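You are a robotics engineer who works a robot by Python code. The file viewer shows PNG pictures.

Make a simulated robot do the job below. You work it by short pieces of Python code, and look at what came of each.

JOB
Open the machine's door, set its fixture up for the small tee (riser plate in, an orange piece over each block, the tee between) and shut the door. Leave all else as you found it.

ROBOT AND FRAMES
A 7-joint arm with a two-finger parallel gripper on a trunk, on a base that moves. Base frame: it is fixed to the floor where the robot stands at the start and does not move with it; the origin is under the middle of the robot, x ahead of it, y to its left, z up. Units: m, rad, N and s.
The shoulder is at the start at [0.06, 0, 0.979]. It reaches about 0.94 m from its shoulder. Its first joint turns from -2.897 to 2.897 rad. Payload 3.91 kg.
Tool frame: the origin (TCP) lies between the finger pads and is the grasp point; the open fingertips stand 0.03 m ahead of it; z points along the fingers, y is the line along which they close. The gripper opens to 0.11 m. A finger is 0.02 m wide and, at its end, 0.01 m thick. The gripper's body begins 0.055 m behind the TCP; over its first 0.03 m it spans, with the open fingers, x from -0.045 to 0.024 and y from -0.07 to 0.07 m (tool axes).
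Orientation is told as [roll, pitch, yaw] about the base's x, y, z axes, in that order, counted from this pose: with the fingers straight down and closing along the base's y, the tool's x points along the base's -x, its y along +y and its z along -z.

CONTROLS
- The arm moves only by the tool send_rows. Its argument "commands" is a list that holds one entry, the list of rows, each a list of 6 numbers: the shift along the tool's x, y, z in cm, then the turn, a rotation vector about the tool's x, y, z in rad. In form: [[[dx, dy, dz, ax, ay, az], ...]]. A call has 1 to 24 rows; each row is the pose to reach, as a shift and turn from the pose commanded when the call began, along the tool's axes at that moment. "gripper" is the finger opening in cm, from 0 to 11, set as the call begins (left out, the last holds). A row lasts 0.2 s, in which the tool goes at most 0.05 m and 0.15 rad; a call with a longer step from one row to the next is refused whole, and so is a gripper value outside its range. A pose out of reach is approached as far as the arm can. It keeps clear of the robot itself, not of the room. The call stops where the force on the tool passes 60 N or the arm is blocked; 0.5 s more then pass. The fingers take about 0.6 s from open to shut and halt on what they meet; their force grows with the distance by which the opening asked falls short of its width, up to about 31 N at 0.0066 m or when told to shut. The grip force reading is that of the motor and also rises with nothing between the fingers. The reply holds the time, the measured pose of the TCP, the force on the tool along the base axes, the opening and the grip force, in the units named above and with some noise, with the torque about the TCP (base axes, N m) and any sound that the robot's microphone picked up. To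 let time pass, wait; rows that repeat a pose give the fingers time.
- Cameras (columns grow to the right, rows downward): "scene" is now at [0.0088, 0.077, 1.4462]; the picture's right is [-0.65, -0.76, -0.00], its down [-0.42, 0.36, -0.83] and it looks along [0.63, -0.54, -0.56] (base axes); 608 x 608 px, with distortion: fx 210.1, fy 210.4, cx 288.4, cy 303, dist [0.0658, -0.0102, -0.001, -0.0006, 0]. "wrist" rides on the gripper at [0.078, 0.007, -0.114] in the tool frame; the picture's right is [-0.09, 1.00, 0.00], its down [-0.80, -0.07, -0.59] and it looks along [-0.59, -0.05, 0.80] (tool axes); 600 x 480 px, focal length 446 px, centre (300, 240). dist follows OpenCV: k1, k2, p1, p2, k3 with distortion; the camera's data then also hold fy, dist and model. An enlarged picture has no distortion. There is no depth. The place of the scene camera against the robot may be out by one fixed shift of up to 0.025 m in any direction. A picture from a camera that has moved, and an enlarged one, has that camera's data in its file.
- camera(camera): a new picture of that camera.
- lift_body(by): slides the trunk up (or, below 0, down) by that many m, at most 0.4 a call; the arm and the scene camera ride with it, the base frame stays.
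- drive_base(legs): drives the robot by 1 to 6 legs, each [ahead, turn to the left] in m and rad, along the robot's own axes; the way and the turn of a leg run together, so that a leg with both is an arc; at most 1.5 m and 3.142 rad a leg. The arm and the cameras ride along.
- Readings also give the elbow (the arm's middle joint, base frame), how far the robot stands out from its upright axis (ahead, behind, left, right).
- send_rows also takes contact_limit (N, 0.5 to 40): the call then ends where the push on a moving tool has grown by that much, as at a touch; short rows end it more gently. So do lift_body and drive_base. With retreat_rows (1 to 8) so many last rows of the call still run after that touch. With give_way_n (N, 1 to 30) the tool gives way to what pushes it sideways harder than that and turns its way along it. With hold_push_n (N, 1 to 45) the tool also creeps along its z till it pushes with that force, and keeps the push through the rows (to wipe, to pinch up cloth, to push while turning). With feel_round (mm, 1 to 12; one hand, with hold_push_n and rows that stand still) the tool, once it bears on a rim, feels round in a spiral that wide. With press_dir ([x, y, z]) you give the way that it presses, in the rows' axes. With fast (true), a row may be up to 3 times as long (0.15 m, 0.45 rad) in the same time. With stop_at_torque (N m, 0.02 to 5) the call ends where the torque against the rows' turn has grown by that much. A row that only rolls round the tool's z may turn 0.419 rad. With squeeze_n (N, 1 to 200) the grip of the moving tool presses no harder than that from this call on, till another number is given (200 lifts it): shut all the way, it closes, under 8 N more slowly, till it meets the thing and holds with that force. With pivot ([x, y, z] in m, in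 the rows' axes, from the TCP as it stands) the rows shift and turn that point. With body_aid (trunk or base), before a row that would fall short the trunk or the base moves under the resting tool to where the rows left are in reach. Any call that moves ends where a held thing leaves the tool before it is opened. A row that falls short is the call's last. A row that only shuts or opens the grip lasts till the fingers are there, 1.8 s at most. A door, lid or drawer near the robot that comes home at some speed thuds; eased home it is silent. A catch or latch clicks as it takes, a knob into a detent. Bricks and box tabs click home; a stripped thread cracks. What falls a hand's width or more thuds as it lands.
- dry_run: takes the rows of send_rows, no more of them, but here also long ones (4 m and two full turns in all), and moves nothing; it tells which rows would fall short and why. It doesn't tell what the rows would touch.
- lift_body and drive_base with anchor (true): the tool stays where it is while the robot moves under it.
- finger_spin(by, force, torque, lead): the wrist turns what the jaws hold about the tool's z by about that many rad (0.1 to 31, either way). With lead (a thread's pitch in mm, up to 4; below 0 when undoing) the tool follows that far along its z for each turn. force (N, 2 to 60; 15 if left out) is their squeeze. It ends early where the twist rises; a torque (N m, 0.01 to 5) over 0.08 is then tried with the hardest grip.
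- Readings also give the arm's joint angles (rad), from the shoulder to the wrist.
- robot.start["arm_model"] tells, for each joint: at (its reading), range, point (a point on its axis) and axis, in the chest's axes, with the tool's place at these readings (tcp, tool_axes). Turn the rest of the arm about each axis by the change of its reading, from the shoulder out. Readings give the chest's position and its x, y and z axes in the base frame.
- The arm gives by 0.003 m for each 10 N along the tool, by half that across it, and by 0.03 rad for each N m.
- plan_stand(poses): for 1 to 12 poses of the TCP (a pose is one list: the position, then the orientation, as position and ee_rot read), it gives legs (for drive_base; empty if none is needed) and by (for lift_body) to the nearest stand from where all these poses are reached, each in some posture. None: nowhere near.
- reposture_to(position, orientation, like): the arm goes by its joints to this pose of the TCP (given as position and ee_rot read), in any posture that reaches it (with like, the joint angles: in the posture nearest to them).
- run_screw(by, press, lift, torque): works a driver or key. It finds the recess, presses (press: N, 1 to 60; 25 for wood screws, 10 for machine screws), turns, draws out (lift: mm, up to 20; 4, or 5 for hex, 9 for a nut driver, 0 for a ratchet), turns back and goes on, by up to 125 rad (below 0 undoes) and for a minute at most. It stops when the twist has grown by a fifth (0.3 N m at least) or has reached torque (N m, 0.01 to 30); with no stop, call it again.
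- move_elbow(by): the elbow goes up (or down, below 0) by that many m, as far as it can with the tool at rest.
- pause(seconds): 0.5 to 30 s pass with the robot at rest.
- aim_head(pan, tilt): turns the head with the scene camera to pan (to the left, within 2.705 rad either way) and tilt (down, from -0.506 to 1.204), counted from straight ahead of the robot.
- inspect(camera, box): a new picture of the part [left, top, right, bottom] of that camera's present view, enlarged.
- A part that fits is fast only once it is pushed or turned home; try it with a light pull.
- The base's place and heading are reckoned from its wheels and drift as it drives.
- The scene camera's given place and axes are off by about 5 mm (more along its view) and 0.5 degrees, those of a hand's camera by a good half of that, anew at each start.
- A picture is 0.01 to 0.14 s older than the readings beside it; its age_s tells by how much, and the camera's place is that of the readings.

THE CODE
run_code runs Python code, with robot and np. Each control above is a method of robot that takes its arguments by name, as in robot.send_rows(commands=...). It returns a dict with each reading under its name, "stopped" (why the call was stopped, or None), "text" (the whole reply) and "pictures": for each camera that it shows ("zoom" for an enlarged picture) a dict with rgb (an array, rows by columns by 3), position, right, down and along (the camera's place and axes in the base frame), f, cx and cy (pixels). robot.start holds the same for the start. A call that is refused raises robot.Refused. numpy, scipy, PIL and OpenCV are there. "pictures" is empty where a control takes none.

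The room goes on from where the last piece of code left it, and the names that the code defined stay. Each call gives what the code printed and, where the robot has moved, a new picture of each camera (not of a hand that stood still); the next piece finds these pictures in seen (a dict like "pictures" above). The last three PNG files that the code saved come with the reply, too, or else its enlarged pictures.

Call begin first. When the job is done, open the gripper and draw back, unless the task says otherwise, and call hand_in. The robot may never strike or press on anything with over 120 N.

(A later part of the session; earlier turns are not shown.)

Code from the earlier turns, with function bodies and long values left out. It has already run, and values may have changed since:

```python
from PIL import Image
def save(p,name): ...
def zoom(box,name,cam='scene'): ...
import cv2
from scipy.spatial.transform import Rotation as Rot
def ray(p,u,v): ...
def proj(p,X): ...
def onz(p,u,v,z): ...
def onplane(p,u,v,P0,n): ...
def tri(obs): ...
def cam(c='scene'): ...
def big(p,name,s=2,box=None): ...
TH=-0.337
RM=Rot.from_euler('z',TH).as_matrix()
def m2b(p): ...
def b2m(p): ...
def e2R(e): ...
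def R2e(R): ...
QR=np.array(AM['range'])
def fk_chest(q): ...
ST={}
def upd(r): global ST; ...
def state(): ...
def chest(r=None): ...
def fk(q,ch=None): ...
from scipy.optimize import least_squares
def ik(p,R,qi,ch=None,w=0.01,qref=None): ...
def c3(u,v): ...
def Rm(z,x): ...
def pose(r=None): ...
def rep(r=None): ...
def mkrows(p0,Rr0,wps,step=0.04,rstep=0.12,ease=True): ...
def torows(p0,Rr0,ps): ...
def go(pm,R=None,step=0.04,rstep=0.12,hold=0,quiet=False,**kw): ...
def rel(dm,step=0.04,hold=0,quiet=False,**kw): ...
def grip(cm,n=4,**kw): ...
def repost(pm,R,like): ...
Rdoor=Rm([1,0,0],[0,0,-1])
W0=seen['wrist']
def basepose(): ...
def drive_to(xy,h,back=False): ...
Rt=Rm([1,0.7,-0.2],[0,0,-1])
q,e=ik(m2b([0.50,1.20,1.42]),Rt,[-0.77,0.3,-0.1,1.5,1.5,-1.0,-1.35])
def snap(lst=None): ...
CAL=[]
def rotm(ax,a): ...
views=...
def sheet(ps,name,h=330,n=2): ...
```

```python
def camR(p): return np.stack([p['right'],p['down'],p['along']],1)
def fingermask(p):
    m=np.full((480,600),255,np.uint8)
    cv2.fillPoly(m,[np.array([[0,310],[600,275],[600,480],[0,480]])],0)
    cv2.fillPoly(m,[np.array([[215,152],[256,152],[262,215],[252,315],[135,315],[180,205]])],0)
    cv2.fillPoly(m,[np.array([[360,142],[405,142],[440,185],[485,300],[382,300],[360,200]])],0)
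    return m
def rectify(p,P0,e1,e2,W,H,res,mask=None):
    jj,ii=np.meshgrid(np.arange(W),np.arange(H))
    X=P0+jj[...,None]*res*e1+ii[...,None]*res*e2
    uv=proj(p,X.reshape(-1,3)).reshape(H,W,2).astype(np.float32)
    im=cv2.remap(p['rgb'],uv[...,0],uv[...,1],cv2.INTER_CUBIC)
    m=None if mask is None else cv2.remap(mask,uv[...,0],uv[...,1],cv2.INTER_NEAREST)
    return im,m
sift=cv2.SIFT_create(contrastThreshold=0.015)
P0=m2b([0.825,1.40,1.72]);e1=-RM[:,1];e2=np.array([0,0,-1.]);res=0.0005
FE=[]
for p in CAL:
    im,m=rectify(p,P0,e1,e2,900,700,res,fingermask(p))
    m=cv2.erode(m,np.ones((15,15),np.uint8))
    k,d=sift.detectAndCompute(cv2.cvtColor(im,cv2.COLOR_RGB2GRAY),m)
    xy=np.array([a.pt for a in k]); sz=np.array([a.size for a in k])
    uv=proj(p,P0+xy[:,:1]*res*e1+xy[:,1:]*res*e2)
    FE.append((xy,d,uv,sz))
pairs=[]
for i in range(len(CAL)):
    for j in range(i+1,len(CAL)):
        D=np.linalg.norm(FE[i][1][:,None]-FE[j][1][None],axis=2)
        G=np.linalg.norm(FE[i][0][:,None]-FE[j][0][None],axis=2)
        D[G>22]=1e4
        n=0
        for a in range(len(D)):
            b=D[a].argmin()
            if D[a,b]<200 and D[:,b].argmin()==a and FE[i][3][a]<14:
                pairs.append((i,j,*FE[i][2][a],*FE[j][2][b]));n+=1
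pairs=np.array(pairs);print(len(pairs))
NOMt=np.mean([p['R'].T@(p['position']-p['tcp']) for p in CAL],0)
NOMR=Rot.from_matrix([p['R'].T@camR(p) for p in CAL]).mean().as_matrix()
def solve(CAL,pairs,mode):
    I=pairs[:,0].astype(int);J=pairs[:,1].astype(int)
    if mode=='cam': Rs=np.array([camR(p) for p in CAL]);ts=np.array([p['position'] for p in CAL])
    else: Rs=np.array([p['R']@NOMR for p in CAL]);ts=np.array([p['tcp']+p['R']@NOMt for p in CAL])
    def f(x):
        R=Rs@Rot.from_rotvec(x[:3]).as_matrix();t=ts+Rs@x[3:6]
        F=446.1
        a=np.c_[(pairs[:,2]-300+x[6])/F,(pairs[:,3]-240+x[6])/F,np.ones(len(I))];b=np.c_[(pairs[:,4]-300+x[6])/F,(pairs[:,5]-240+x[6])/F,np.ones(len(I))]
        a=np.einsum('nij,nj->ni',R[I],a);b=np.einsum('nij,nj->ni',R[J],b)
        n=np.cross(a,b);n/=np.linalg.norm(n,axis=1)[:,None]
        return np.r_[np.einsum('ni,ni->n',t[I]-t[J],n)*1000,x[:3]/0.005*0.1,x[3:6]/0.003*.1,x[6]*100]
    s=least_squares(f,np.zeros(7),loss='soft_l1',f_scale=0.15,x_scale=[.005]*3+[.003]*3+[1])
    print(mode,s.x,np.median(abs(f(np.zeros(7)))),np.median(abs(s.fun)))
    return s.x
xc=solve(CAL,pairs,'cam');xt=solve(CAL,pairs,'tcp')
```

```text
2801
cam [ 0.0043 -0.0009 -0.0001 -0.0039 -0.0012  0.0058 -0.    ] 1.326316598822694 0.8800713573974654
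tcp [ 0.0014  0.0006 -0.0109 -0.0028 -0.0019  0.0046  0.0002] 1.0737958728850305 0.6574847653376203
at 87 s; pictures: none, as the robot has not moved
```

```python
def solve2(CAL,pairs,mode,sp=0.001,sr=0.002):
    I=pairs[:,0].astype(int);J=pairs[:,1].astype(int);N=len(CAL)
    if mode=='cam': Rs=np.array([camR(p) for p in CAL]);ts=np.array([p['position'] for p in CAL])
    elif mode=='tcp': Rs=np.array([p['R']@NOMR for p in CAL]);ts=np.array([p['tcp']+p['R']@NOMt for p in CAL])
    else:
        F_=[fk(p['q']) for p in CAL]
        Rs=np.array([f_[1]@NOMR for f_ in F_]);ts=np.array([f_[0]+f_[1]@NOMt for f_ in F_])
    a0=np.c_[(pairs[:,2]-300)/446.1,(pairs[:,3]-240)/446.1,np.ones(len(I))];b0=np.c_[(pairs[:,4]-300)/446.1,(pairs[:,5]-240)/446.1,np.ones(len(I))]
    def poses(x):
        d=x[6:].reshape(N,6)
        R=Rot.from_rotvec(d[:,:3]).as_matrix()@Rs@Rot.from_rotvec(x[:3]).as_matrix();t=ts+Rs@x[3:6]+d[:,3:]
        return R,t,d
    def f(x):
        R,t,d=poses(x)
        a=np.einsum('nij,nj->ni',R[I],a0);b=np.einsum('nij,nj->ni',R[J],b0)
        n=np.cross(a,b);n/=np.linalg.norm(n,axis=1)[:,None]
        e=np.einsum('ni,ni->n',t[I]-t[J],n)*1000/0.3
        e=np.sign(e)*np.sqrt(np.log1p(e**2))
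        return np.r_[e,x[:3]/0.005,x[3:6]/0.003,(d[:,:3]/sr).ravel(),(d[:,3:]/sp).ravel()]
    s=least_squares(f,np.zeros(6+6*N),x_scale=0.002)
    R,t,d=poses(s.x)
    C=np.linalg.inv(s.jac.T@s.jac)
    print(mode,s.x[:6],'sd',np.sqrt(np.diag(C))[:6],'med mm',np.median(abs(s.fun[:len(I)]))*.3,'rms rot,pos',d[:,:3].std(),d[:,3:].std())
    return s.x[:6],R,t,d
for m in('cam','tcp','fk'):
    o=solve2(CAL,pairs,m); print((o[3]*1000).round(1))
```

```text
cam [ 0.0018 -0.0019 -0.0031 -0.003  -0.0049  0.0141] sd [0.0017 0.0021 0.0024 0.0009 0.0012 0.002 ] med mm 0.11610177943304476 rms rot,pos 0.0008649563297985875 0.0011785354629142402
[[ 0.5 -0.5  0.1  0.2 -0.9  2.2]
 [-0.2  2.2 -0.3 -1.4 -1.3 -0.8]
 [ 1.5 -0.1 -0.9  0.2  0.4 -1.5]
 [-0.6  0.8 -0.4  1.2  2.  -0.8]
 [ 0.9 -0.5  0.4  0.8  0.1 -1.1]
 [-1.  -0.5 -0.4  0.3 -0.8 -1.3]
 [-0.2  0.6  1.   0.   0.1  0.4]
 [-1.3 -1.6  0.1 -1.4  0.4  2.9]]
tcp [ 0.0012 -0.0013 -0.0037 -0.0031 -0.004   0.0123] sd [0.0017 0.0021 0.0024 0.0009 0.0012 0.002 ] med mm 0.1164300264901158 rms rot,pos 0.0010062771927217666 0.0012236643322752453
[[-0.8 -2.2 -0.8  0.2 -0.2  3.3]
 [-0.2  0.8  1.   0.2 -0.7  0.6]
 [ 0.1  0.8  0.2  1.   0.9 -1.9]
 [-0.7  1.6  0.1  0.4  0.8 -0.3]
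 [-0.1 -0.3  1.   0.9 -0.4 -1.5]
 [ 1.4 -0.4  0.2  0.  -0.5 -1.7]
 [ 1.3  1.4 -1.2 -0.8 -0.4 -0.9]
 [-1.  -1.7 -0.7 -2.   0.4  2.4]]
fk [ 0.0011 -0.0016 -0.0022 -0.0045 -0.0049  0.0144] sd [0.0017 0.0021 0.0024 0.0009 0.0012 0.002 ] med mm 0.11553312212207871 rms rot,pos 0.0010350878998235055 0.001107525081388874
[[-2.2 -1.  -0.3 -0.1 -0.5  2.2]
 [ 1.   0.2 -0.6 -0.3 -1.1 -0.1]
 [ 0.4  0.3 -0.5  0.8  0.2 -1.4]
 [-0.4  0.9  1.8  0.5  1.5 -0.5]
 [ 0.3  1.2  1.1  1.1  0.6 -2. ]
 [ 1.  -1.5 -0.7  0.5 -0.8 -0.7]
 [ 0.1  1.4  0.4 -0.3  0.2  0.3]
 [-0.3 -1.9 -1.1 -2.3 -0.   2.1]]
at 87 s; pictures: none, as the robot has not moved
```

```python
def solve2(CAL,pairs,mode,sp=0.001,sr=0.002,wt=0.5):
    I=pairs[:,0].astype(int);J=pairs[:,1].astype(int);N=len(CAL)
    if mode=='cam': Rs=np.array([camR(p) for p in CAL]);ts=np.array([p['position'] for p in CAL])
    elif mode=='tcp': Rs=np.array([p['R']@NOMR for p in CAL]);ts=np.array([p['tcp']+p['R']@NOMt for p in CAL])
    else:
        F_=[fk(p['q']) for p in CAL]
        Rs=np.array([f_[1]@NOMR for f_ in F_]);ts=np.array([f_[0]+f_[1]@NOMt for f_ in F_])
    a0=np.c_[(pairs[:,2]-300)/446.1,(pairs[:,3]-240)/446.1,np.ones(len(I))];b0=np.c_[(pairs[:,4]-300)/446.1,(pairs[:,5]-240)/446.1,np.ones(len(I))]
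    def poses(x):
        d=x[6:].reshape(N,6)
        R=Rot.from_rotvec(d[:,:3]).as_matrix()@Rs@Rot.from_rotvec(x[:3]).as_matrix();t=ts+Rs@x[3:6]+d[:,3:]
        return R,t,d
    def f(x):
        R,t,d=poses(x)
        a=np.einsum('nij,nj->ni',R[I],a0);b=np.einsum('nij,nj->ni',R[J],b0)
        T=t[I]-t[J]
        la=np.einsum('nji,nj->ni',R[I],np.cross(T,b));lb=np.einsum('nji,nj->ni',R[J],np.cross(T,a))
        e=np.einsum('ni,ni->n',a,np.cross(T,b))/np.sqrt((la[:,:2]**2).sum(1)+(lb[:,:2]**2).sum(1))*446.1/0.4
        e=np.sign(e)*np.sqrt(np.log1p(e**2))*wt
        return np.r_[e,x[:3]/0.005,x[3:6]/0.003,(d[:,:3]/sr).ravel(),(d[:,3:]/sp).ravel()]
    s=least_squares(f,np.zeros(6+6*N),x_scale=0.002)
    R,t,d=poses(s.x)
    C=np.linalg.inv(s.jac.T@s.jac)
    print(mode,s.x[:6],'sd',np.sqrt(np.diag(C))[:6],'med px',np.median(abs(s.fun[:len(I)]))*.4/wt,'rms rot,pos',d[:,:3].std(),d[:,3:].std())
    return s.x[:6],R,t,d
for m in('cam','tcp','fk'):
    o=solve2(CAL,pairs,m); print((o[3]*1000).round(1))
```

```text
cam [ 0.0024 -0.0013 -0.0032 -0.0023 -0.0009  0.0025] sd [0.002  0.0024 0.0028 0.001  0.0012 0.0021] med px 0.14233773315319886 rms rot,pos 0.0007137720539931959 0.0005078462269128856
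[[ 0.9  0.7  0.1  0.5 -0.2 -0.7]
 [-0.4  1.3 -0.5 -0.6 -0.7 -0.4]
 [ 1.5 -0.2 -1.2 -0.5 -0.5 -0.4]
 [-0.6  0.4  0.   0.1  1.  -0.3]
 [ 0.6 -0.9  0.1 -0.5 -0.   0.3]
 [-1.1 -0.7  0.  -0.2  0.   0.3]
 [-0.5  0.   1.   0.2  0.2  0.7]
 [-0.6  0.3  0.4  1.   0.2  0.6]]
tcp [ 0.0017 -0.0007 -0.0041 -0.0025 -0.0001  0.0008] sd [0.002  0.0024 0.0028 0.001  0.0012 0.0021] med px 0.14089871088538747 rms rot,pos 0.0005976574617203848 0.0004544276862823707
[[-0.4 -0.6 -0.4  0.5  0.4  0.4]
 [-0.4  0.1  0.9  0.9 -0.1  1. ]
 [ 0.1  0.6 -0.1  0.3  0.  -0.7]
 [-0.7  0.6 -0.1 -0.6 -0.1  0. ]
 [-0.3 -0.5  0.4 -0.4 -0.4  0. ]
 [ 1.2 -0.8  0.6 -0.5  0.4 -0.2]
 [ 0.9  0.7 -1.  -0.6 -0.3 -0.6]
 [-0.5  0.3 -0.2  0.4  0.1  0.1]]
fk [ 0.0014 -0.0011 -0.0024 -0.0038 -0.0011  0.0028] sd [0.002  0.0024 0.0028 0.001  0.0012 0.0021] med px 0.14184566406292737 rms rot,pos 0.000710576859160561 0.0004206643056490268
[[-1.4  0.6 -0.3  0.3  0.2 -0.6]
 [ 0.7 -0.3 -0.5  0.4 -0.6  0.3]
 [ 0.3  0.1 -0.7  0.1 -0.7 -0.2]
 [-0.4  0.2  1.4 -0.5  0.6 -0.2]
 [-0.   0.7  0.8 -0.2  0.5 -0.6]
 [ 0.7 -1.7 -0.1 -0.1 -0.   0.9]
 [-0.4  0.5  0.5 -0.1  0.3  0.5]
 [ 0.4  0.1 -0.6  0.1 -0.2 -0.2]]
at 87 s; pictures: none, as the robot has not moved
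```

```python
XC=np.array([0.002,-0.001,-0.002,-0.004,-0.001,0.0028])
def cor(p,X=None):
    X=XC if X is None else X
    p=dict(p)
    R=camR(p);t=np.array(p['position'])
    if 'tcp' in p:
        R=Rot.from_matrix([R,p['R']@NOMR]).mean().as_matrix(); t=(t+p['tcp']+p['R']@NOMt)/2
    t=t+R@X[3:6];R=R@Rot.from_rotvec(X[:3]).as_matrix()
    p['position']=t;p['right'],p['down'],p['along']=R.T
    return p
def toolcam(X=None):
    return cor(dict(position=NOMt,right=NOMR[:,0],down=NOMR[:,1],along=NOMR[:,2],f=446.1,cx=300,cy=240),X)
for w in (0.1096,0.0697,0.0405): print(proj(toolcam(),[[0.01,-w/2-.0008,0.03],[0.01,w/2+.0008,0.03]]))
def wz(box,name=None):
    r=state(); p=dict(robot.inspect(camera='wrist',box=box)['pictures']['zoom']); p['tcp']=np.array(r['position']); p['R']=e2R(r['ee_rot']); p['w']=r['grip_width']; p['q']=r['joint angles']
    if name: save(p,name)
    return p
K1=wz([280,60,400,180],'a.png')
big(CAL[0],'b.png',6,(290,60,390,160))
```

```text
[[150.4628 168.1942]
 [470.9539 142.9284]]
[[206.1535 163.8039]
 [411.6027 147.6074]]
[[247.3971 160.5524]
 [368.695  150.99  ]]
at 87 s; pictures: scene, wrist, a.png, b.png
```

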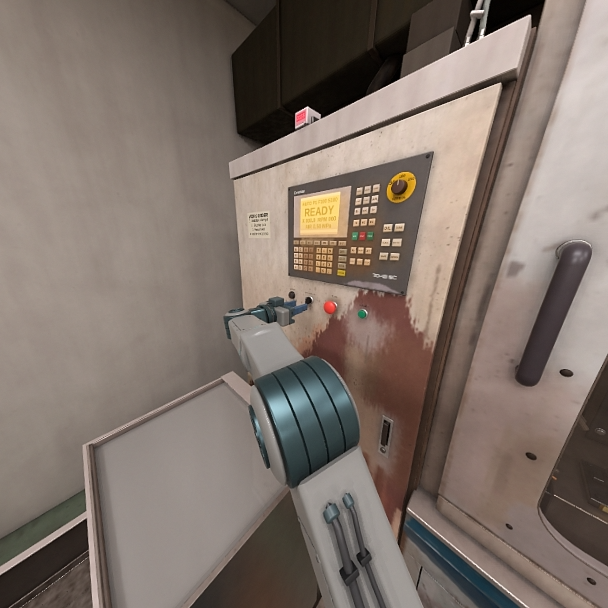

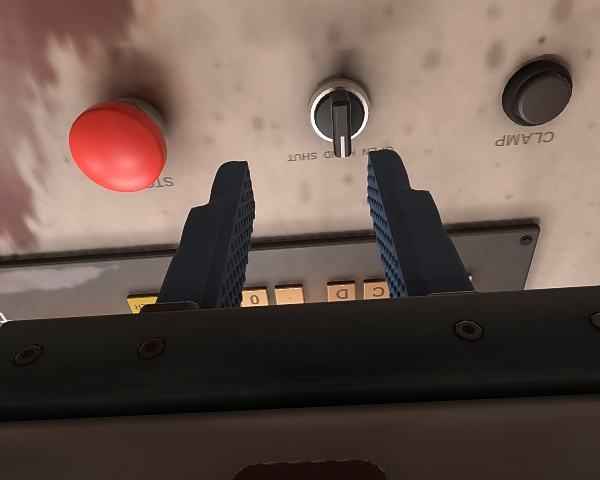

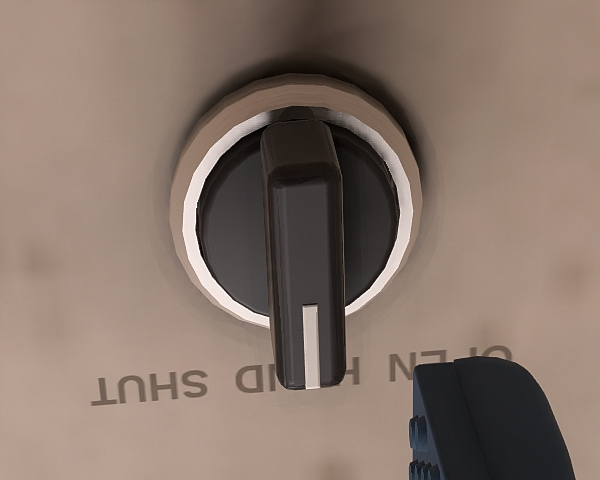

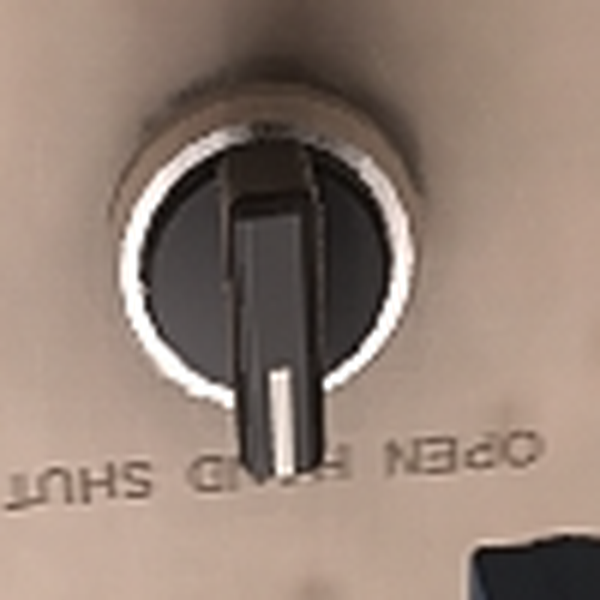

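```python
big(CAL[5],'a.png',6,(360,0,460,70))
def cc(box,s,u,v): return (box[0]+(u+.5)/s-.5,box[1]+(v+.5)/s-.5)
for a,b in [((310,305),(279,371)),((313,387),(283,474)),((303,180),(271,208))]:
    X,e=tri([(cor(K1),*a),(cor(CAL[0]),*cc((290,60),6,*b))]);print(b2m(X),e)
```

```text
[0.8052 1.2198 1.4476] [7.767840101674081e-05, 7.767840101712007e-05]
[0.7988 1.2194 1.455 ] [8.857491146874854e-05, 8.857491146889797e-05]
[0.7962 1.2191 1.4294] [0.00020435158090096844, 0.0002043515809006993]
at 87 s; pictures: a.png
```

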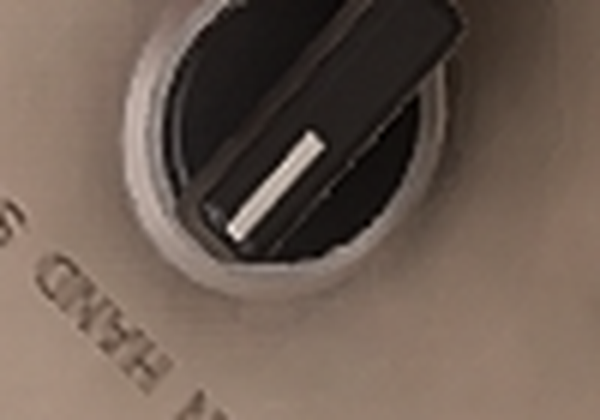

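```python
for a,b,c in [((310,305),(279,371),(319,135)),((313,387),(283,474),(232,237))]:
    X,e=tri([(cor(K1),*a),(cor(CAL[0]),*cc((290,60),6,*b)),(cor(CAL[5]),*cc((360,0),6,*c))]);print(b2m(X),e)
xf=b2m(X)[0]
for uv in [(303,180),(313,388),(272,260),(344,260)]: print(b2m(onplane(cor(K1),*uv,m2b([xf,0,0]),RM[:,0])))
for xx in (0.812,0.818,0.824):
  print(xx,[b2m(onplane(cor(K1),*uv,m2b([xx,0,0]),RM[:,0])).round(4) for uv in [(182,225),(412,205),(300,108),(303,124)]])
# panel plane from matches
I=pairs[:,0].astype(int);J=pairs[:,1].astype(int);CC=[cor(p) for p in CAL]
XX=np.array([b2m(tri([(CC[i],*pr[2:4]),(CC[j],*pr[4:6])])[0]) for i,j,pr in zip(I,J,pairs) if np.linalg.norm(CC[i]['position']-CC[j]['position'])>0.08])
lo=XX[XX[:,2]<1.49];print(np.median(lo,0),len(lo))
```

```text
[0.7925 1.2193 1.4423] [0.0004031250103643422, 0.00017762399238313695, 0.0004268332948547971]
[0.7936 1.2194 1.4526] [0.00044604603156269155, 0.00020924500459949547, 0.0006361532906968548]
[0.7936 1.2188 1.4285]
[0.7936 1.219  1.4525]
[0.7936 1.2151 1.437 ]
[0.7936 1.2229 1.4377]
0.812 [array([0.812 , 1.2054, 1.4393]), array([0.812 , 1.2324, 1.4393]), array([0.812 , 1.2198, 1.4269]), array([0.812 , 1.22  , 1.4287])]
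0.818 [array([0.818 , 1.2053, 1.4416]), array([0.818 , 1.2331, 1.4416]), array([0.818 , 1.2201, 1.4288]), array([0.818 , 1.2204, 1.4307])]
0.824 [array([0.824 , 1.2052, 1.4439]), array([0.824 , 1.2338, 1.4439]), array([0.824 , 1.2204, 1.4308]), array([0.824 , 1.2207, 1.4327])]
[0.8183 1.1271 1.4644] 168
at 87 s; pictures: none, as the robot has not moved
```

```python
SEL=np.array([0.793,1.219,1.4403])
r=go([0.745,SEL[1],SEL[2]],Rdoor,gripper=2.6,hold=2)
r=go([0.776,SEL[1],SEL[2]],Rdoor,step=0.005,contact_limit=5,hold=1)
K2=wz([230,90,390,218],'a.png')
```

```text
t 88.2 M [0.7434 1.2213 1.4391] z [ 1.    -0.001 -0.002] x [-0.002 -0.001 -1.   ] F [-0.7 -0.1 -0.1] T [ 0.01 -0.04  0.01] w 0.0256 gf 0.0 q [-0.654, 0.571, -0.305, 1.182, 1.672, -1.173, -1.401] stop None
   > mean force: [0.26, 0.84, 0.35]
t 90.2 M [0.7784 1.2175 1.4418] z [ 1.    -0.002 -0.004] x [-0.004 -0.002 -1.   ] F [0.1 1.  0.1] T [-0.01 -0.04 -0.02] w 0.0256 gf 0.1 q [-0.59, 0.597, -0.305, 1.133, 1.681, -1.117, -1.424] stop None
at 91 s; pictures: scene, wrist, a.png
```

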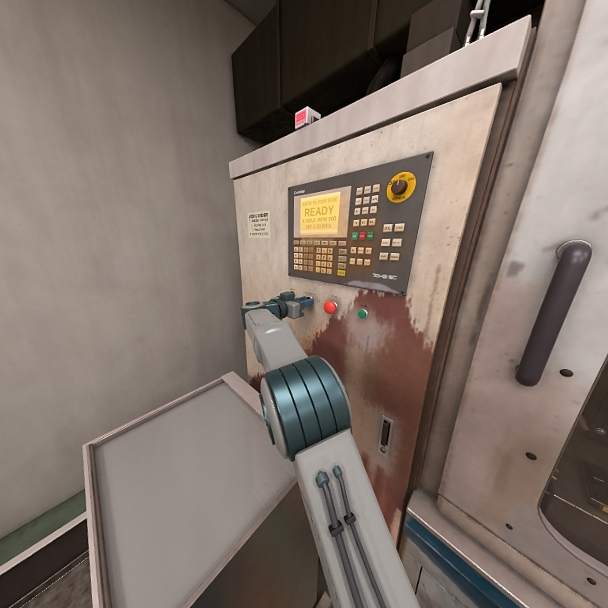

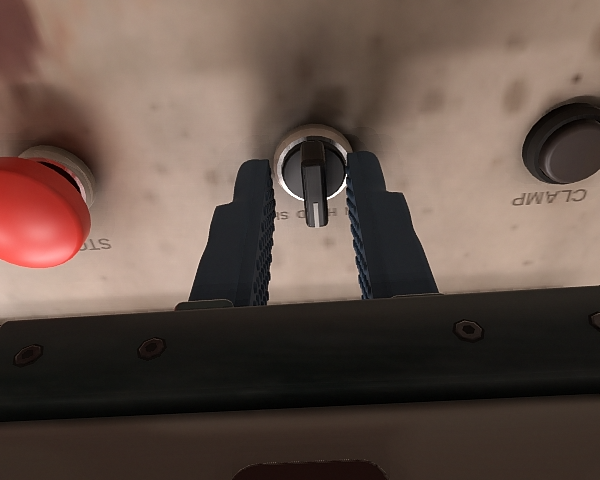

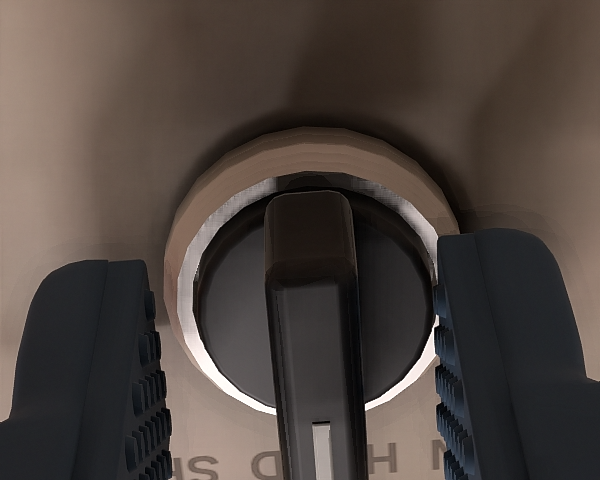

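```python
r=upd(robot.send_rows(commands=[[[0.08,0.13,-0.05,0,0,0]]*2]));rep(r)
r=grip(0,4,squeeze_n=20)
rows=[[0,0,0,0,0,-a] for a in np.linspace(0.06,0.72,12)]
r=upd(robot.send_rows(commands=[rows],stop_at_torque=0.5));rep(r)
```

```text
t 91.6 M [0.776  1.2185 1.4414] z [ 1.    -0.004 -0.003] x [-0.003 -0.001 -1.   ] F [-0.1 -0.6 -0.2] T [-0.01 -0.03 -0.02] w 0.0256 gf 0.0 q [-0.592, 0.599, -0.305, 1.129, 1.681, -1.119, -1.424] stop None
t 93.1 M [0.7772 1.2196 1.4413] z [1.    0.004 0.003] x [ 0.003  0.001 -1.   ] F [0.5 3.  1.1] T [-0.06 -0.   -0.08] w 0.0082 gf 24.5 q [-0.593, 0.597, -0.307, 1.136, 1.672, -1.114, -1.414] stop None
   > mean force: [1.06, 1.44, 0.63]
t 94.0 M [0.7773 1.2197 1.4416] z [ 1.    -0.001 -0.004] x [-0.004 -0.006 -1.   ] F [-0.4  1.5 -4.2] T [ 0.35 -0.06 -0.04] w 0.0083 gf 18.4 q [-0.59, 0.599, -0.3, 1.129, 1.679, -1.119, -1.428] stop stopped in row 2: the torque grew by the amount asked; the commanded pose is now the measured one
   > stopped in row 2: the torque grew by the amount asked; the commanded pose is now the measured one
at 94 s; pictures: scene, wrist
```

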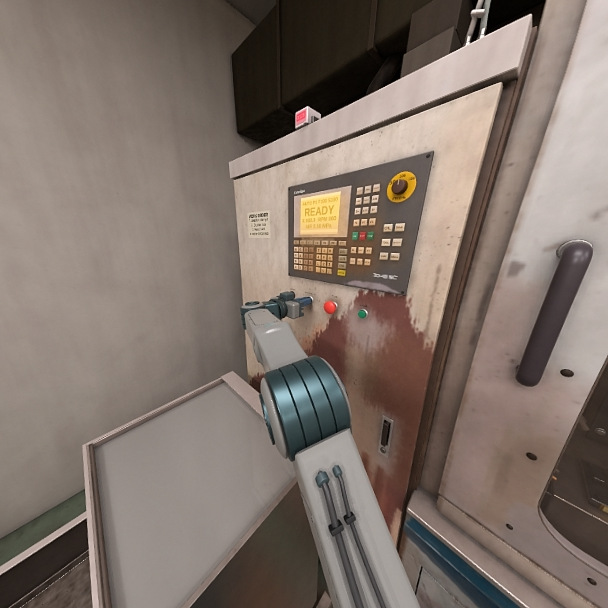

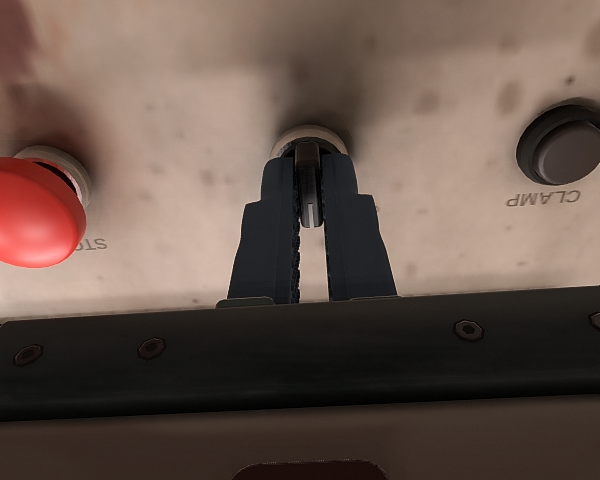

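```python
r=grip(0,3,squeeze_n=200)
for i in range(6):
    r=upd(robot.send_rows(commands=[[[0,0,0,0,0,-0.015]]*3]));rep(r)
    if (RM.T@np.array(r['ft_torque']))[0]>0.8: break
```

```text
t 94.6 M [0.7773 1.2197 1.4416] z [ 1.     0.002 -0.002] x [-0.002 -0.003 -1.   ] F [ 0.1  0.8 -7.4] T [ 0.48 -0.09  0.02] w 0.0082 gf 31.0 q [-0.59, 0.599, -0.3, 1.129, 1.677, -1.119, -1.428] stop None
   > mean force: [0.21, 1.41, -6.17]
t 95.3 M [0.7773 1.2197 1.4416] z [ 1.     0.002 -0.003] x [-0.003 -0.006 -1.   ] F [-1.8  0.8 -8.9] T [ 0.77  0.01 -0.03] w 0.0082 gf 30.7 q [-0.59, 0.599, -0.3, 1.129, 1.679, -1.119, -1.429] stop None
   > mean force: [-0.8, 1.11, -8.59]
t 96.0 M [0.7773 1.2197 1.4417] z [ 1.    -0.001 -0.005] x [-0.005 -0.024 -1.   ] F [-2.6 -1.6 -7.9] T [ 0.7   0.14 -0.06] w 0.0083 gf 31.4 q [-0.588, 0.599, -0.298, 1.126, 1.681, -1.121, -1.449] stop None
   > mean force: [-2.72, -0.9, -9.23]
t 96.7 M [0.7773 1.2197 1.4418] z [ 1.    -0.    -0.005] x [-0.005 -0.036 -0.999] F [-0.1  0.6 -7.5] T [0.79 0.2  0.01] w 0.0085 gf 31.1 q [-0.588, 0.597, -0.298, 1.129, 1.679, -1.121, -1.461] stop None
   > mean force: [-0.73, 1.15, -7.73]
t 97.4 M [0.7773 1.2197 1.4418] z [ 1.     0.001 -0.005] x [-0.005 -0.049 -0.999] F [-2.7 -1.1 -7.8] T [0.8  0.22 0.  ] w 0.0091 gf 31.0 q [-0.586, 0.599, -0.297, 1.127, 1.679, -1.121, -1.475] stop None
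   > mean force: [-2.09, 0.5, -8.22]
at 97 s; pictures: scene, wrist
```

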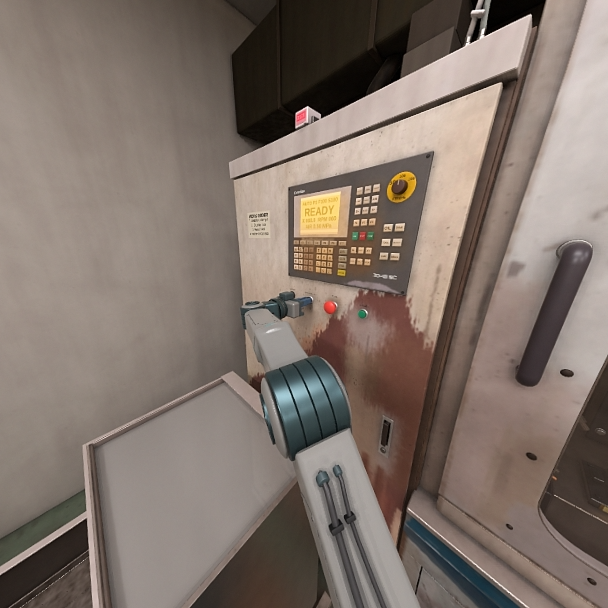

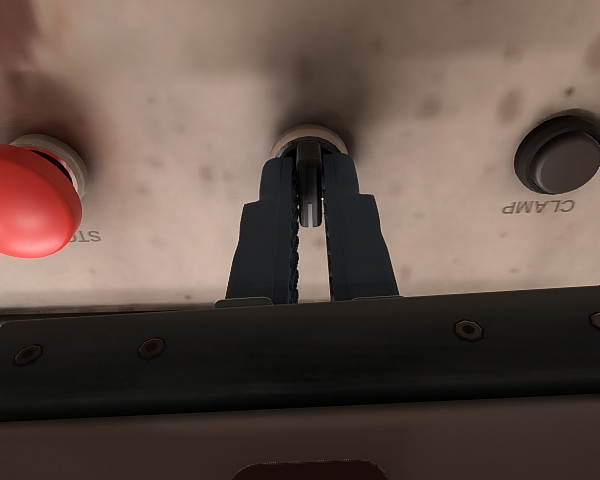

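```python
K3=wz([250,110,370,240],'a.png')
r=upd(robot.send_rows(commands=[[[0,0,0,0,0,0.035],[0,0,0,0,0,0.07],[0,0,0,0,0,0.07],[0,0,0,0,0,0.07]]]));rep(r)
K4=wz([250,110,370,240],'b.png')
```

```text
t 98.8 M [0.7771 1.2202 1.4428] z [ 1.    -0.    -0.004] x [-0.004 -0.001 -1.   ] F [-0.8  0.7 -6.7] T [ 0.13  0.21 -0.03] w 0.0079 gf 31.0 q [-0.588, 0.597, -0.297, 1.129, 1.677, -1.121, -1.426] stop None
   > mean force: [-0.03, 1.52, -6.37]
at 99 s; pictures: scene, wrist, a.png, b.png
```

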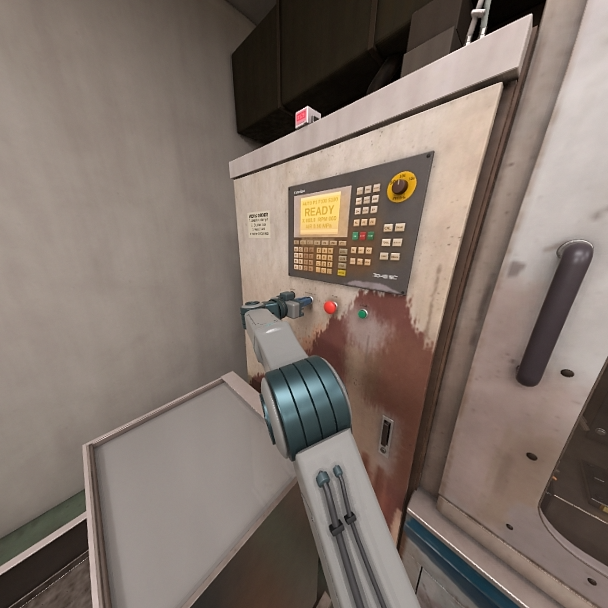

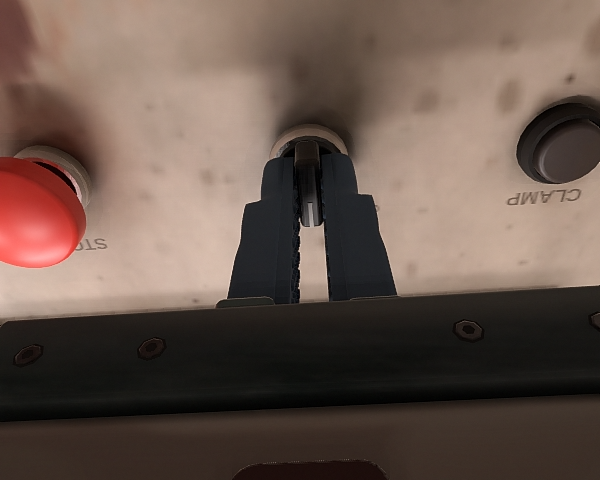

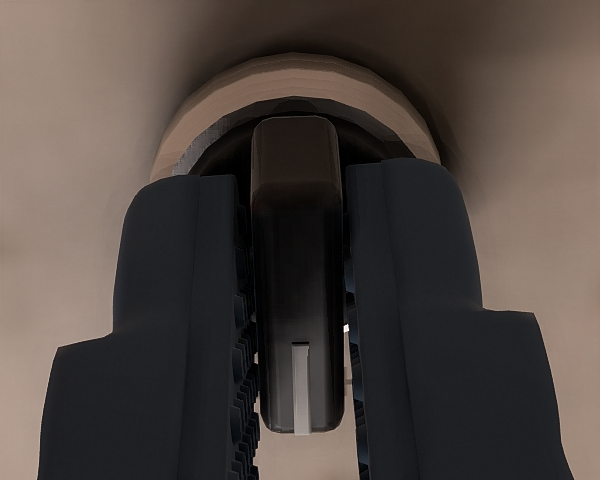

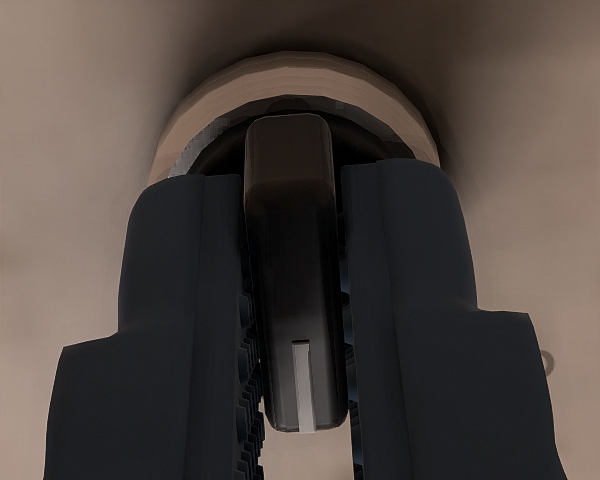

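```python
r=grip(2.6,3)
r=go([0.70,1.219,1.441],Rdoor,step=0.02)
K5=wz([250,40,390,180],'a.png')
r=go([0.56,1.0,1.42],Rm([1,0.6,-0.3],[0,0,-1]),gripper=7)
ch0=chest()
def chest_at(xy,h,z):
    return m2b([xy[0],xy[1],z]),Rot.from_euler('z',h+TH).as_matrix()
for zc in (1.16,1.05):
  chx=chest_at([0.25,0.66],0,zc)
  q=np.array([0.8,0.3,0.6,1.9,-1.0,-0.5,0.5])
  for y in (0.7,0.5,0.3,0.1):
    q,e=ik(m2b([0.787,y,1.46]),Rdoor,q,chx); print(zc,y,q,round(e,4),b2m(fk(q,chx)[2][3]))
```

```text
t 100.8 M [0.7779 1.2191 1.4441] z [ 1.    -0.001 -0.005] x [-0.005 -0.002 -1.   ] F [ 0.4 -0.3  0.3] T [-0.    0.03 -0.01] w 0.026 gf 0.0 q [-0.586, 0.597, -0.297, 1.126, 1.679, -1.121, -1.431] stop None
   > mean force: [-0.21, 0.17, -2.64]
t 102.0 M [0.6984 1.2195 1.4383] z [ 1.    -0.001  0.002] x [ 0.002 -0.006 -1.   ] F [-0.3 -0.3 -0.3] T [ 0.01 -0.01  0.  ] w 0.026 gf 0.1 q [-0.721, 0.529, -0.276, 1.253, 1.646, -1.26, -1.375] stop None
t 104.3 M [0.56   0.999  1.4209] z [ 0.827  0.508 -0.239] x [-0.203 -0.126 -0.971] F [-0.2  0.6 -0.6] T [ 0.02  0.02 -0.02] w 0.0697 gf 0.2 q [-0.909, -0.408, -0.162, 2.232, 1.63, -0.993, -1.421] stop None
1.16 0.7 [ 0.8263 -0.4162  0.71    2.1686 -0.4632 -0.3512  0.7085] 0.0001 [0.2418 0.7704 1.5162]
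1.16 0.5 [ 0.9862 -0.1879  0.3917  2.0737 -1.0755 -0.6955  1.0442] 0.0001 [0.3018 0.6986 1.5369]
1.16 0.3 [ 1.1406  0.185   0.2514  1.6822 -1.386  -0.9137  1.201 ] 0.0001 [0.3627 0.5677 1.5239]
1.16 0.1 [ 1.1675  0.6968  0.1066  0.8833 -1.6358 -1.0851  1.5636] 0.0001 [0.4207 0.4108 1.4244]
1.05 0.7 [ 0.2781 -0.3162  0.2992  1.866  -0.6892  0.0111  0.781 ] 0.0002 [0.2324 0.6937 1.4195]
1.05 0.5 [ 0.5279 -0.1905 -0.0035  1.7764 -1.5459 -0.5314  1.5411] 0.0002 [0.2798 0.6774 1.4274]
1.05 0.3 [ 0.7962  0.1735 -0.1544  1.3789 -1.5591 -0.9478  1.5961] 0.0001 [0.3774 0.5828 1.415 ]
1.05 0.1 [ 1.0942  0.8879 -0.1874  0.2078 -1.6146 -1.1692  2.089 ] 0.1115 [0.4497 0.3741 1.2582]
at 104 s; pictures: scene, wrist, a.png
```

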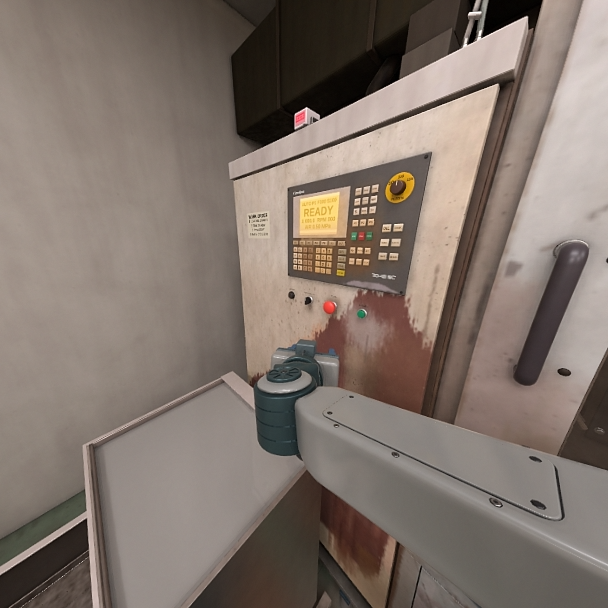

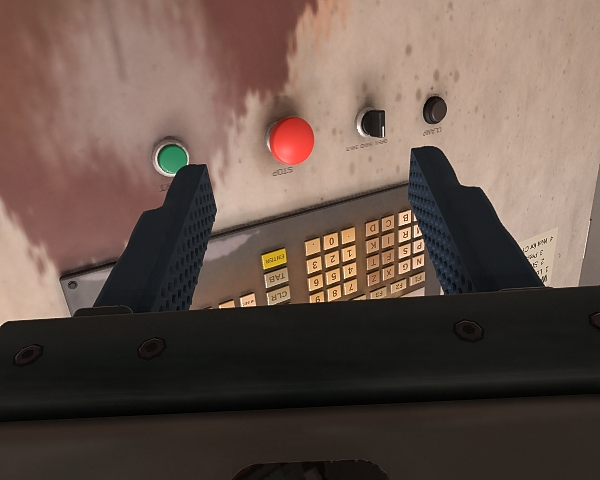

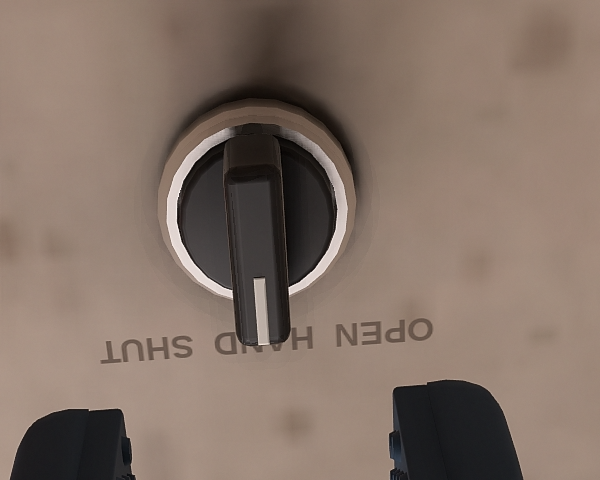

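```python
print(ST['chest axes'],basepose())
Rt=rotm('z',0.8)@Rm([0.3,0,-1],[-1,0,0])
r=go([0.32+0.36*np.cos(.8),0.62+0.36*np.sin(.8),1.30],Rt)
print(ST['stands out'])
def ik_elbow(pm,R,qi,eY,ch=None):
    p=m2b(pm)
    def f(q):
        pp,RR,P,_=fk(q,ch)
        return np.r_[(pp-p)*10,Rot.from_matrix(RR@R.T).as_rotvec()*3,(b2m(P[3])[1]-eY)*0.5,0.003*(q-qi)]
    s=least_squares(f,np.clip(qi,QR[:,0]+.031,QR[:,1]-.031),bounds=(QR[:,0]+.03,QR[:,1]-.03))
    return s.x,np.linalg.norm(s.fun[:6])
chx=chest_at([0.22,0.62],0,1.16)
for qi in ([1.0,0.5,1.2,1.9,-0.5,-0.5,0],[1.0,0.5,1.2,1.9,1,-0.5,-1.5],[-1.2,-0.6,-1.3,1.9,0.5,0,-1]):
  q=np.array(qi)
  for y in (0.7,0.5,0.3,0.1):
    q,e=ik_elbow([0.787,y,1.46],Rdoor,q,min(0.42,y+0.2),chx); print(y,q,round(e,4),b2m(fk(q,chx)[2][3]))
```

```text
[[0.8948, 0.4465, -0.0004], [-0.4465, 0.8948, -0.0003], [0.0002, 0.0004, 1.0]] (array([0.3227, 0.6175]), 0.801)
t 106.6 M [0.5714 0.8779 1.2985] z [ 0.196  0.211 -0.958] x [-0.672 -0.682 -0.288] F [ 0.5 -0.2  0. ] T [ 0.03 -0.06  0.02] w 0.0697 gf 0.1 q [-1.199, -0.639, -0.679, 2.162, 2.58, -1.276, -2.452] stop None
[0.382, 0.254, 0.258, 0.277]
0.7 [-1.8361 -0.6509 -1.0433  2.0808  0.9321 -0.9782 -1.4229] 0.0 [0.3679 0.4209 1.4709]
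0.5 [-1.2082 -0.6036 -1.094   2.05    0.5675 -0.3211 -1.0813] 0.0 [0.2399 0.4197 1.4797]
0.3 [-1.2427 -0.5455 -1.6183  1.7191  1.485   0.3271 -2.0591] 0.0 [0.2516 0.4197 1.4809]
0.1 [-1.5443 -0.9795 -1.6772  1.026   0.2229  0.5784 -1.1697] 0.0 [0.3091 0.3013 1.3655]
0.7 [-1.837  -0.6517 -1.0433  2.0808  0.9319 -0.9791 -1.4237] 0.0 [0.3682 0.4207 1.4707]
0.5 [-1.2082 -0.6036 -1.094   2.05    0.5675 -0.3211 -1.0813] 0.0 [0.2399 0.4197 1.4797]
0.3 [-1.2427 -0.5455 -1.6183  1.7191  1.485   0.3271 -2.0591] 0.0 [0.2516 0.4197 1.4809]
0.1 [-1.5443 -0.9795 -1.6772  1.026   0.2229  0.5784 -1.1697] 0.0 [0.3091 0.3013 1.3655]
0.7 [-1.8387 -0.6535 -1.0433  2.0808  0.9317 -0.9809 -1.4253] 0.0 [0.3686 0.4203 1.4703]
0.5 [-1.2082 -0.6036 -1.094   2.05    0.5675 -0.3211 -1.0813] 0.0 [0.2399 0.4197 1.4797]
0.3 [-1.2427 -0.5455 -1.6183  1.7191  1.485   0.3271 -2.0591] 0.0 [0.2516 0.4197 1.4809]
0.1 [-1.5443 -0.9795 -1.6772  1.026   0.2229  0.5784 -1.1697] 0.0 [0.3091 0.3013 1.3655]
at 107 s; pictures: scene, wrist
```

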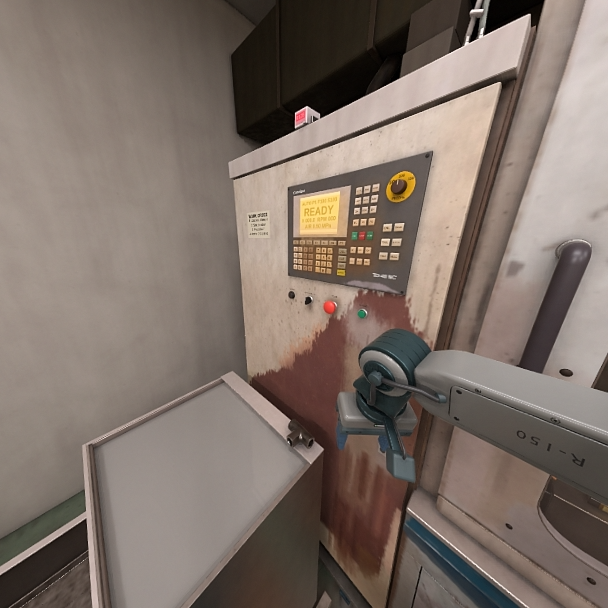

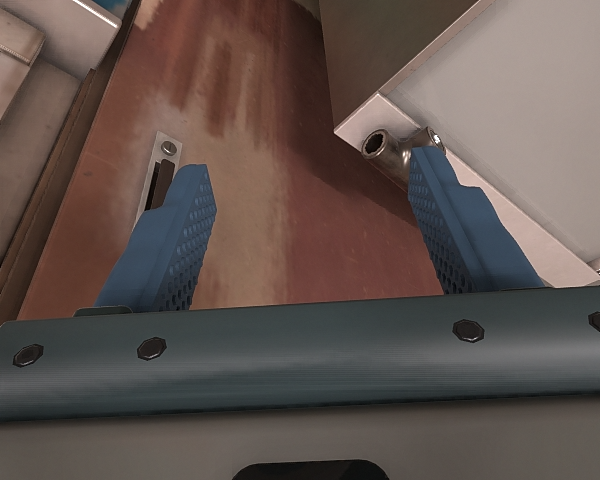

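```python
r=upd(robot.drive_base(legs=[[0,-0.8],[-0.10,0]]));rep(r);print(basepose())
r=go([0.68,0.70,1.46],Rdoor)
print(b2m(ST['elbow']))
robot.aim_head(pan=-0.2,tilt=0.35)
W1=snap()
```

```text
t 110.3 M [0.5809 0.6215 1.298 ] z [ 0.282  0.007 -0.959] x [-0.959  0.014 -0.282] F [ 0.6  0.  -0.5] T [ 0.03 -0.01  0.  ] w 0.0697 gf 0.0 q [-1.201, -0.639, -0.681, 2.161, 2.581, -1.278, -2.452] stop None
(array([0.2261, 0.6174]), -0.0040000000000000036)
t 112.9 M [0.6789 0.7007 1.4634] z [ 1.    -0.002  0.003] x [ 0.003  0.003 -1.   ] F [0.3 0.6 0.4] T [0.03 0.   0.01] w 0.0697 gf 0.0 q [-0.824, -0.503, -0.257, 2.304, 1.121, -0.667, -1.166] stop None
[0.1901 0.502  1.5053]
at 114 s; pictures: scene, wrist
```

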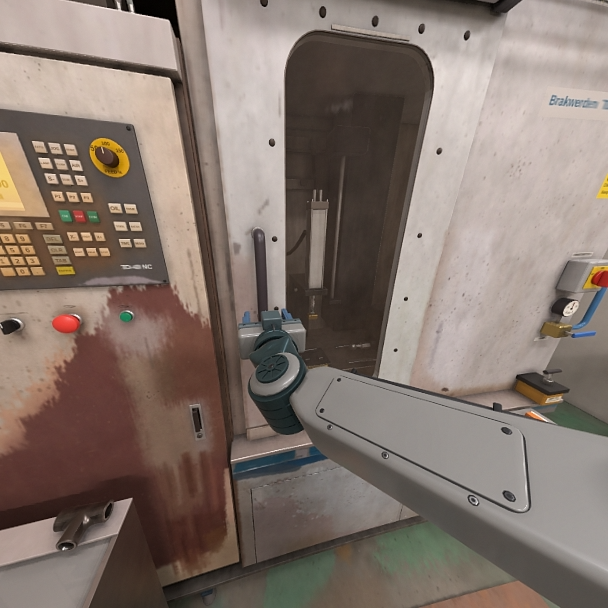

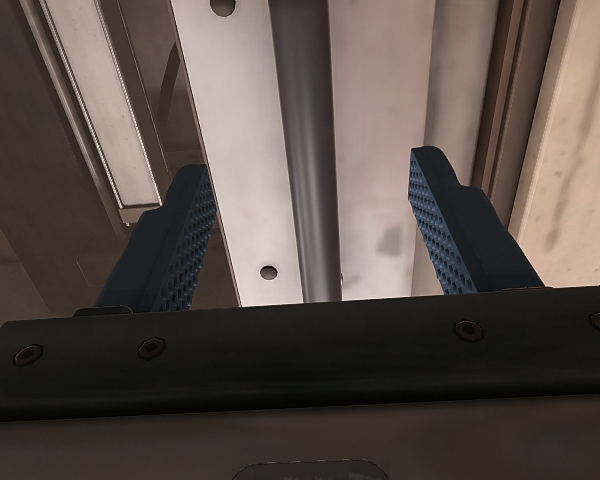

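```python
c=cor(W1)
for xm in (0.825,0.835,0.845):
    a=b2m(onplane(c,223,5,m2b([xm,0,0]),RM[:,0]));b=b2m(onplane(c,268,273,m2b([xm,0,0]),RM[:,0]));print(xm,a,b,b[2]-a[2])
for uv in [(269,2),(329,2),(285,150),(336,150)]:
    print(uv,b2m(onplane(c,*uv,m2b([0.788,0,0]),RM[:,0])))
c=cor(W0);print('W0 bolt',b2m(onplane(c,254,212,m2b([0.835,0,0]),RM[:,0])))
r=upd(robot.move_elbow(by=-0.08));rep(r);print(b2m(ST['elbow']))
```

```text
0.825 [0.825  0.6603 1.4202] [0.825  0.6593 1.6038] 0.18359581180138962
0.835 [0.835  0.6586 1.4216] [0.835  0.6576 1.6123] 0.19071381063512227
0.845 [0.845  0.6569 1.423 ] [0.845  0.6558 1.6208] 0.19783180946885448
(269, 2) [0.788  0.6873 1.4156]
(329, 2) [0.788  0.7137 1.418 ]
(285, 150) [0.788  0.6865 1.4867]
(336, 150) [0.788  0.7138 1.4891]
W0 bolt [0.835  0.6586 1.6108]
t 116.5 M [0.6805 0.6997 1.4624] z [ 1.    -0.003  0.001] x [ 0.001  0.002 -1.   ] F [ 0.1 -0.9  0.5] T [-0.02 -0.02 -0.01] w 0.0697 gf 0.1 q [-1.85, -0.871, -0.688, 2.304, 1.063, -1.356, -1.578] stop None
[0.382  0.3635 1.4239]
at 117 s; pictures: scene, wrist
```

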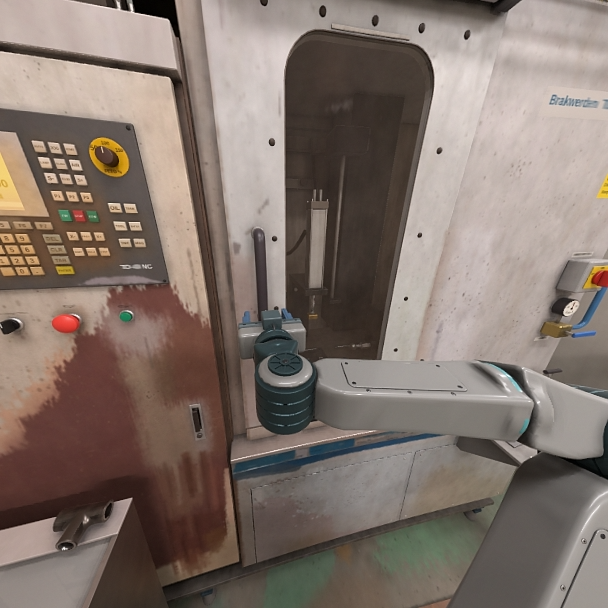

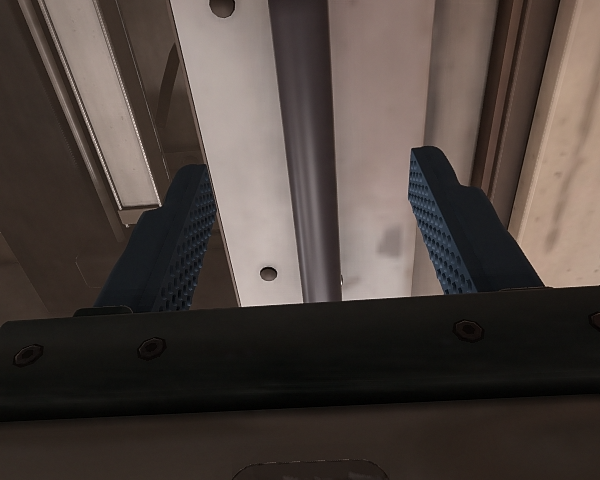

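```python
r=go([0.786,0.700,1.46],Rdoor,step=0.02,hold=1)
r=grip(0,5)
def lean():
    C=np.array(ST['chest axes']).T; return (RM.T@C[:,2])[:2]
tot=0
for i in range(8):
    r=upd(robot.send_rows(commands=[[[0,-0.2,0,0,0,0],[0,-0.4,0,0,0,0]]]));tot+=0.4;rep(r);print('   lean',lean())
    F=RM.T@np.array(r['contact_force'])
    if abs(lean()[1])>0.008 or F[1]>48 or r['stopped']:
        print('back off')
        r=upd(robot.send_rows(commands=[[[0,0.4,0,0,0,0],[0,0.7,0,0,0,0]]]));rep(r);print('   lean',lean());break
```

```text
t 118.3 M [0.784  0.7018 1.4587] z [1.    0.002 0.002] x [ 0.002  0.    -1.   ] F [ 0.4  0.  -0.3] T [-0.    0.01 -0.02] w 0.0697 gf 0.1 q [-2.005, -0.843, -1.005, 2.101, 0.888, -1.18, -1.576] stop None
t 119.6 M [0.7861 0.6998 1.4601] z [1.    0.002 0.003] x [ 0.003  0.001 -1.   ] F [-1.1 -5.  -1. ] T [-0.02 -0.05  0.04] w 0.0269 gf 30.5 q [-2.002, -0.843, -1.007, 2.101, 0.888, -1.18, -1.578] stop None
   > mean force: [-1.84, -2.69, -0.08]
t 120.3 M [0.7861 0.6998 1.4601] z [ 1.    -0.     0.003] x [ 0.003  0.001 -1.   ] F [0.8 0.5 1.1] T [ 0.02  0.03 -0.09] w 0.0269 gf 30.7 q [-1.997, -0.843, -1.004, 2.103, 0.89, -1.178, -1.578] stop None
   lean [0.0002 0.0002]
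t 121.1 M [0.7861 0.6997 1.4601] z [1.    0.005 0.004] x [ 0.004  0.    -1.   ] F [ 2.4 12.1  0.5] T [ 0.09 -0.03 -0.21] w 0.0269 gf 30.9 q [-1.993, -0.853, -0.998, 2.105, 0.887, -1.176, -1.585] stop None
   lean [0.0004 0.0018]
t 121.7 M [0.7861 0.6997 1.4601] z [1.    0.009 0.004] x [ 0.004 -0.    -1.   ] F [ 5.1 18.3  5.5] T [ 0.14 -0.   -0.14] w 0.0269 gf 30.4 q [-1.988, -0.857, -0.997, 2.108, 0.885, -1.171, -1.585] stop None
   lean [0.0006 0.0028]
t 122.6 M [0.7844 0.6969 1.4592] z [1.    0.014 0.006] x [ 0.006 -0.001 -1.   ] F [ 3.3 18.7  1.5] T [ 0.03  0.03 -0.09] w 0.0269 gf 30.7 q [-1.976, -0.864, -0.991, 2.11, 0.885, -1.159, -1.592] stop None
   lean [0.0006 0.0029]
t 123.5 M [0.7853 0.6927 1.4594] z [1.    0.015 0.005] x [ 0.005 -0.001 -1.   ] F [ 3.  18.   0.8] T [ 0.12  0.03 -0.04] w 0.0269 gf 30.8 q [-1.965, -0.869, -0.988, 2.112, 0.885, -1.15, -1.595] stop None
   lean [0.0004 0.003 ]
t 124.3 M [0.784  0.6886 1.4586] z [1.    0.017 0.006] x [ 0.006 -0.001 -1.   ] F [ 4.7 18.2  1.5] T [ 0.09  0.   -0.02] w 0.0269 gf 30.9 q [-1.962, -0.883, -0.983, 2.114, 0.883, -1.15, -1.609] stop None
   lean [0.0006 0.0029]
t 125.1 M [0.785  0.6855 1.4581] z [1.    0.019 0.004] x [ 0.004 -0.001 -1.   ] F [ 3.3 18.9  0.4] T [0.08 0.02 0.04] w 0.0269 gf 31.0 q [-1.953, -0.888, -0.979, 2.115, 0.883, -1.143, -1.614] stop None
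   lean [0.0005 0.0029]
t 125.9 M [0.7854 0.6824 1.4586] z [1.    0.016 0.005] x [ 0.005 -0.001 -1.   ] F [ 3.7 19.3  1.9] T [ 0.11 -0.04  0.03] w 0.0269 gf 30.5 q [-1.941, -0.894, -0.974, 2.119, 0.885, -1.134, -1.62] stop None
   lean [0.0007 0.0029]
at 126 s; pictures: scene, wrist
```

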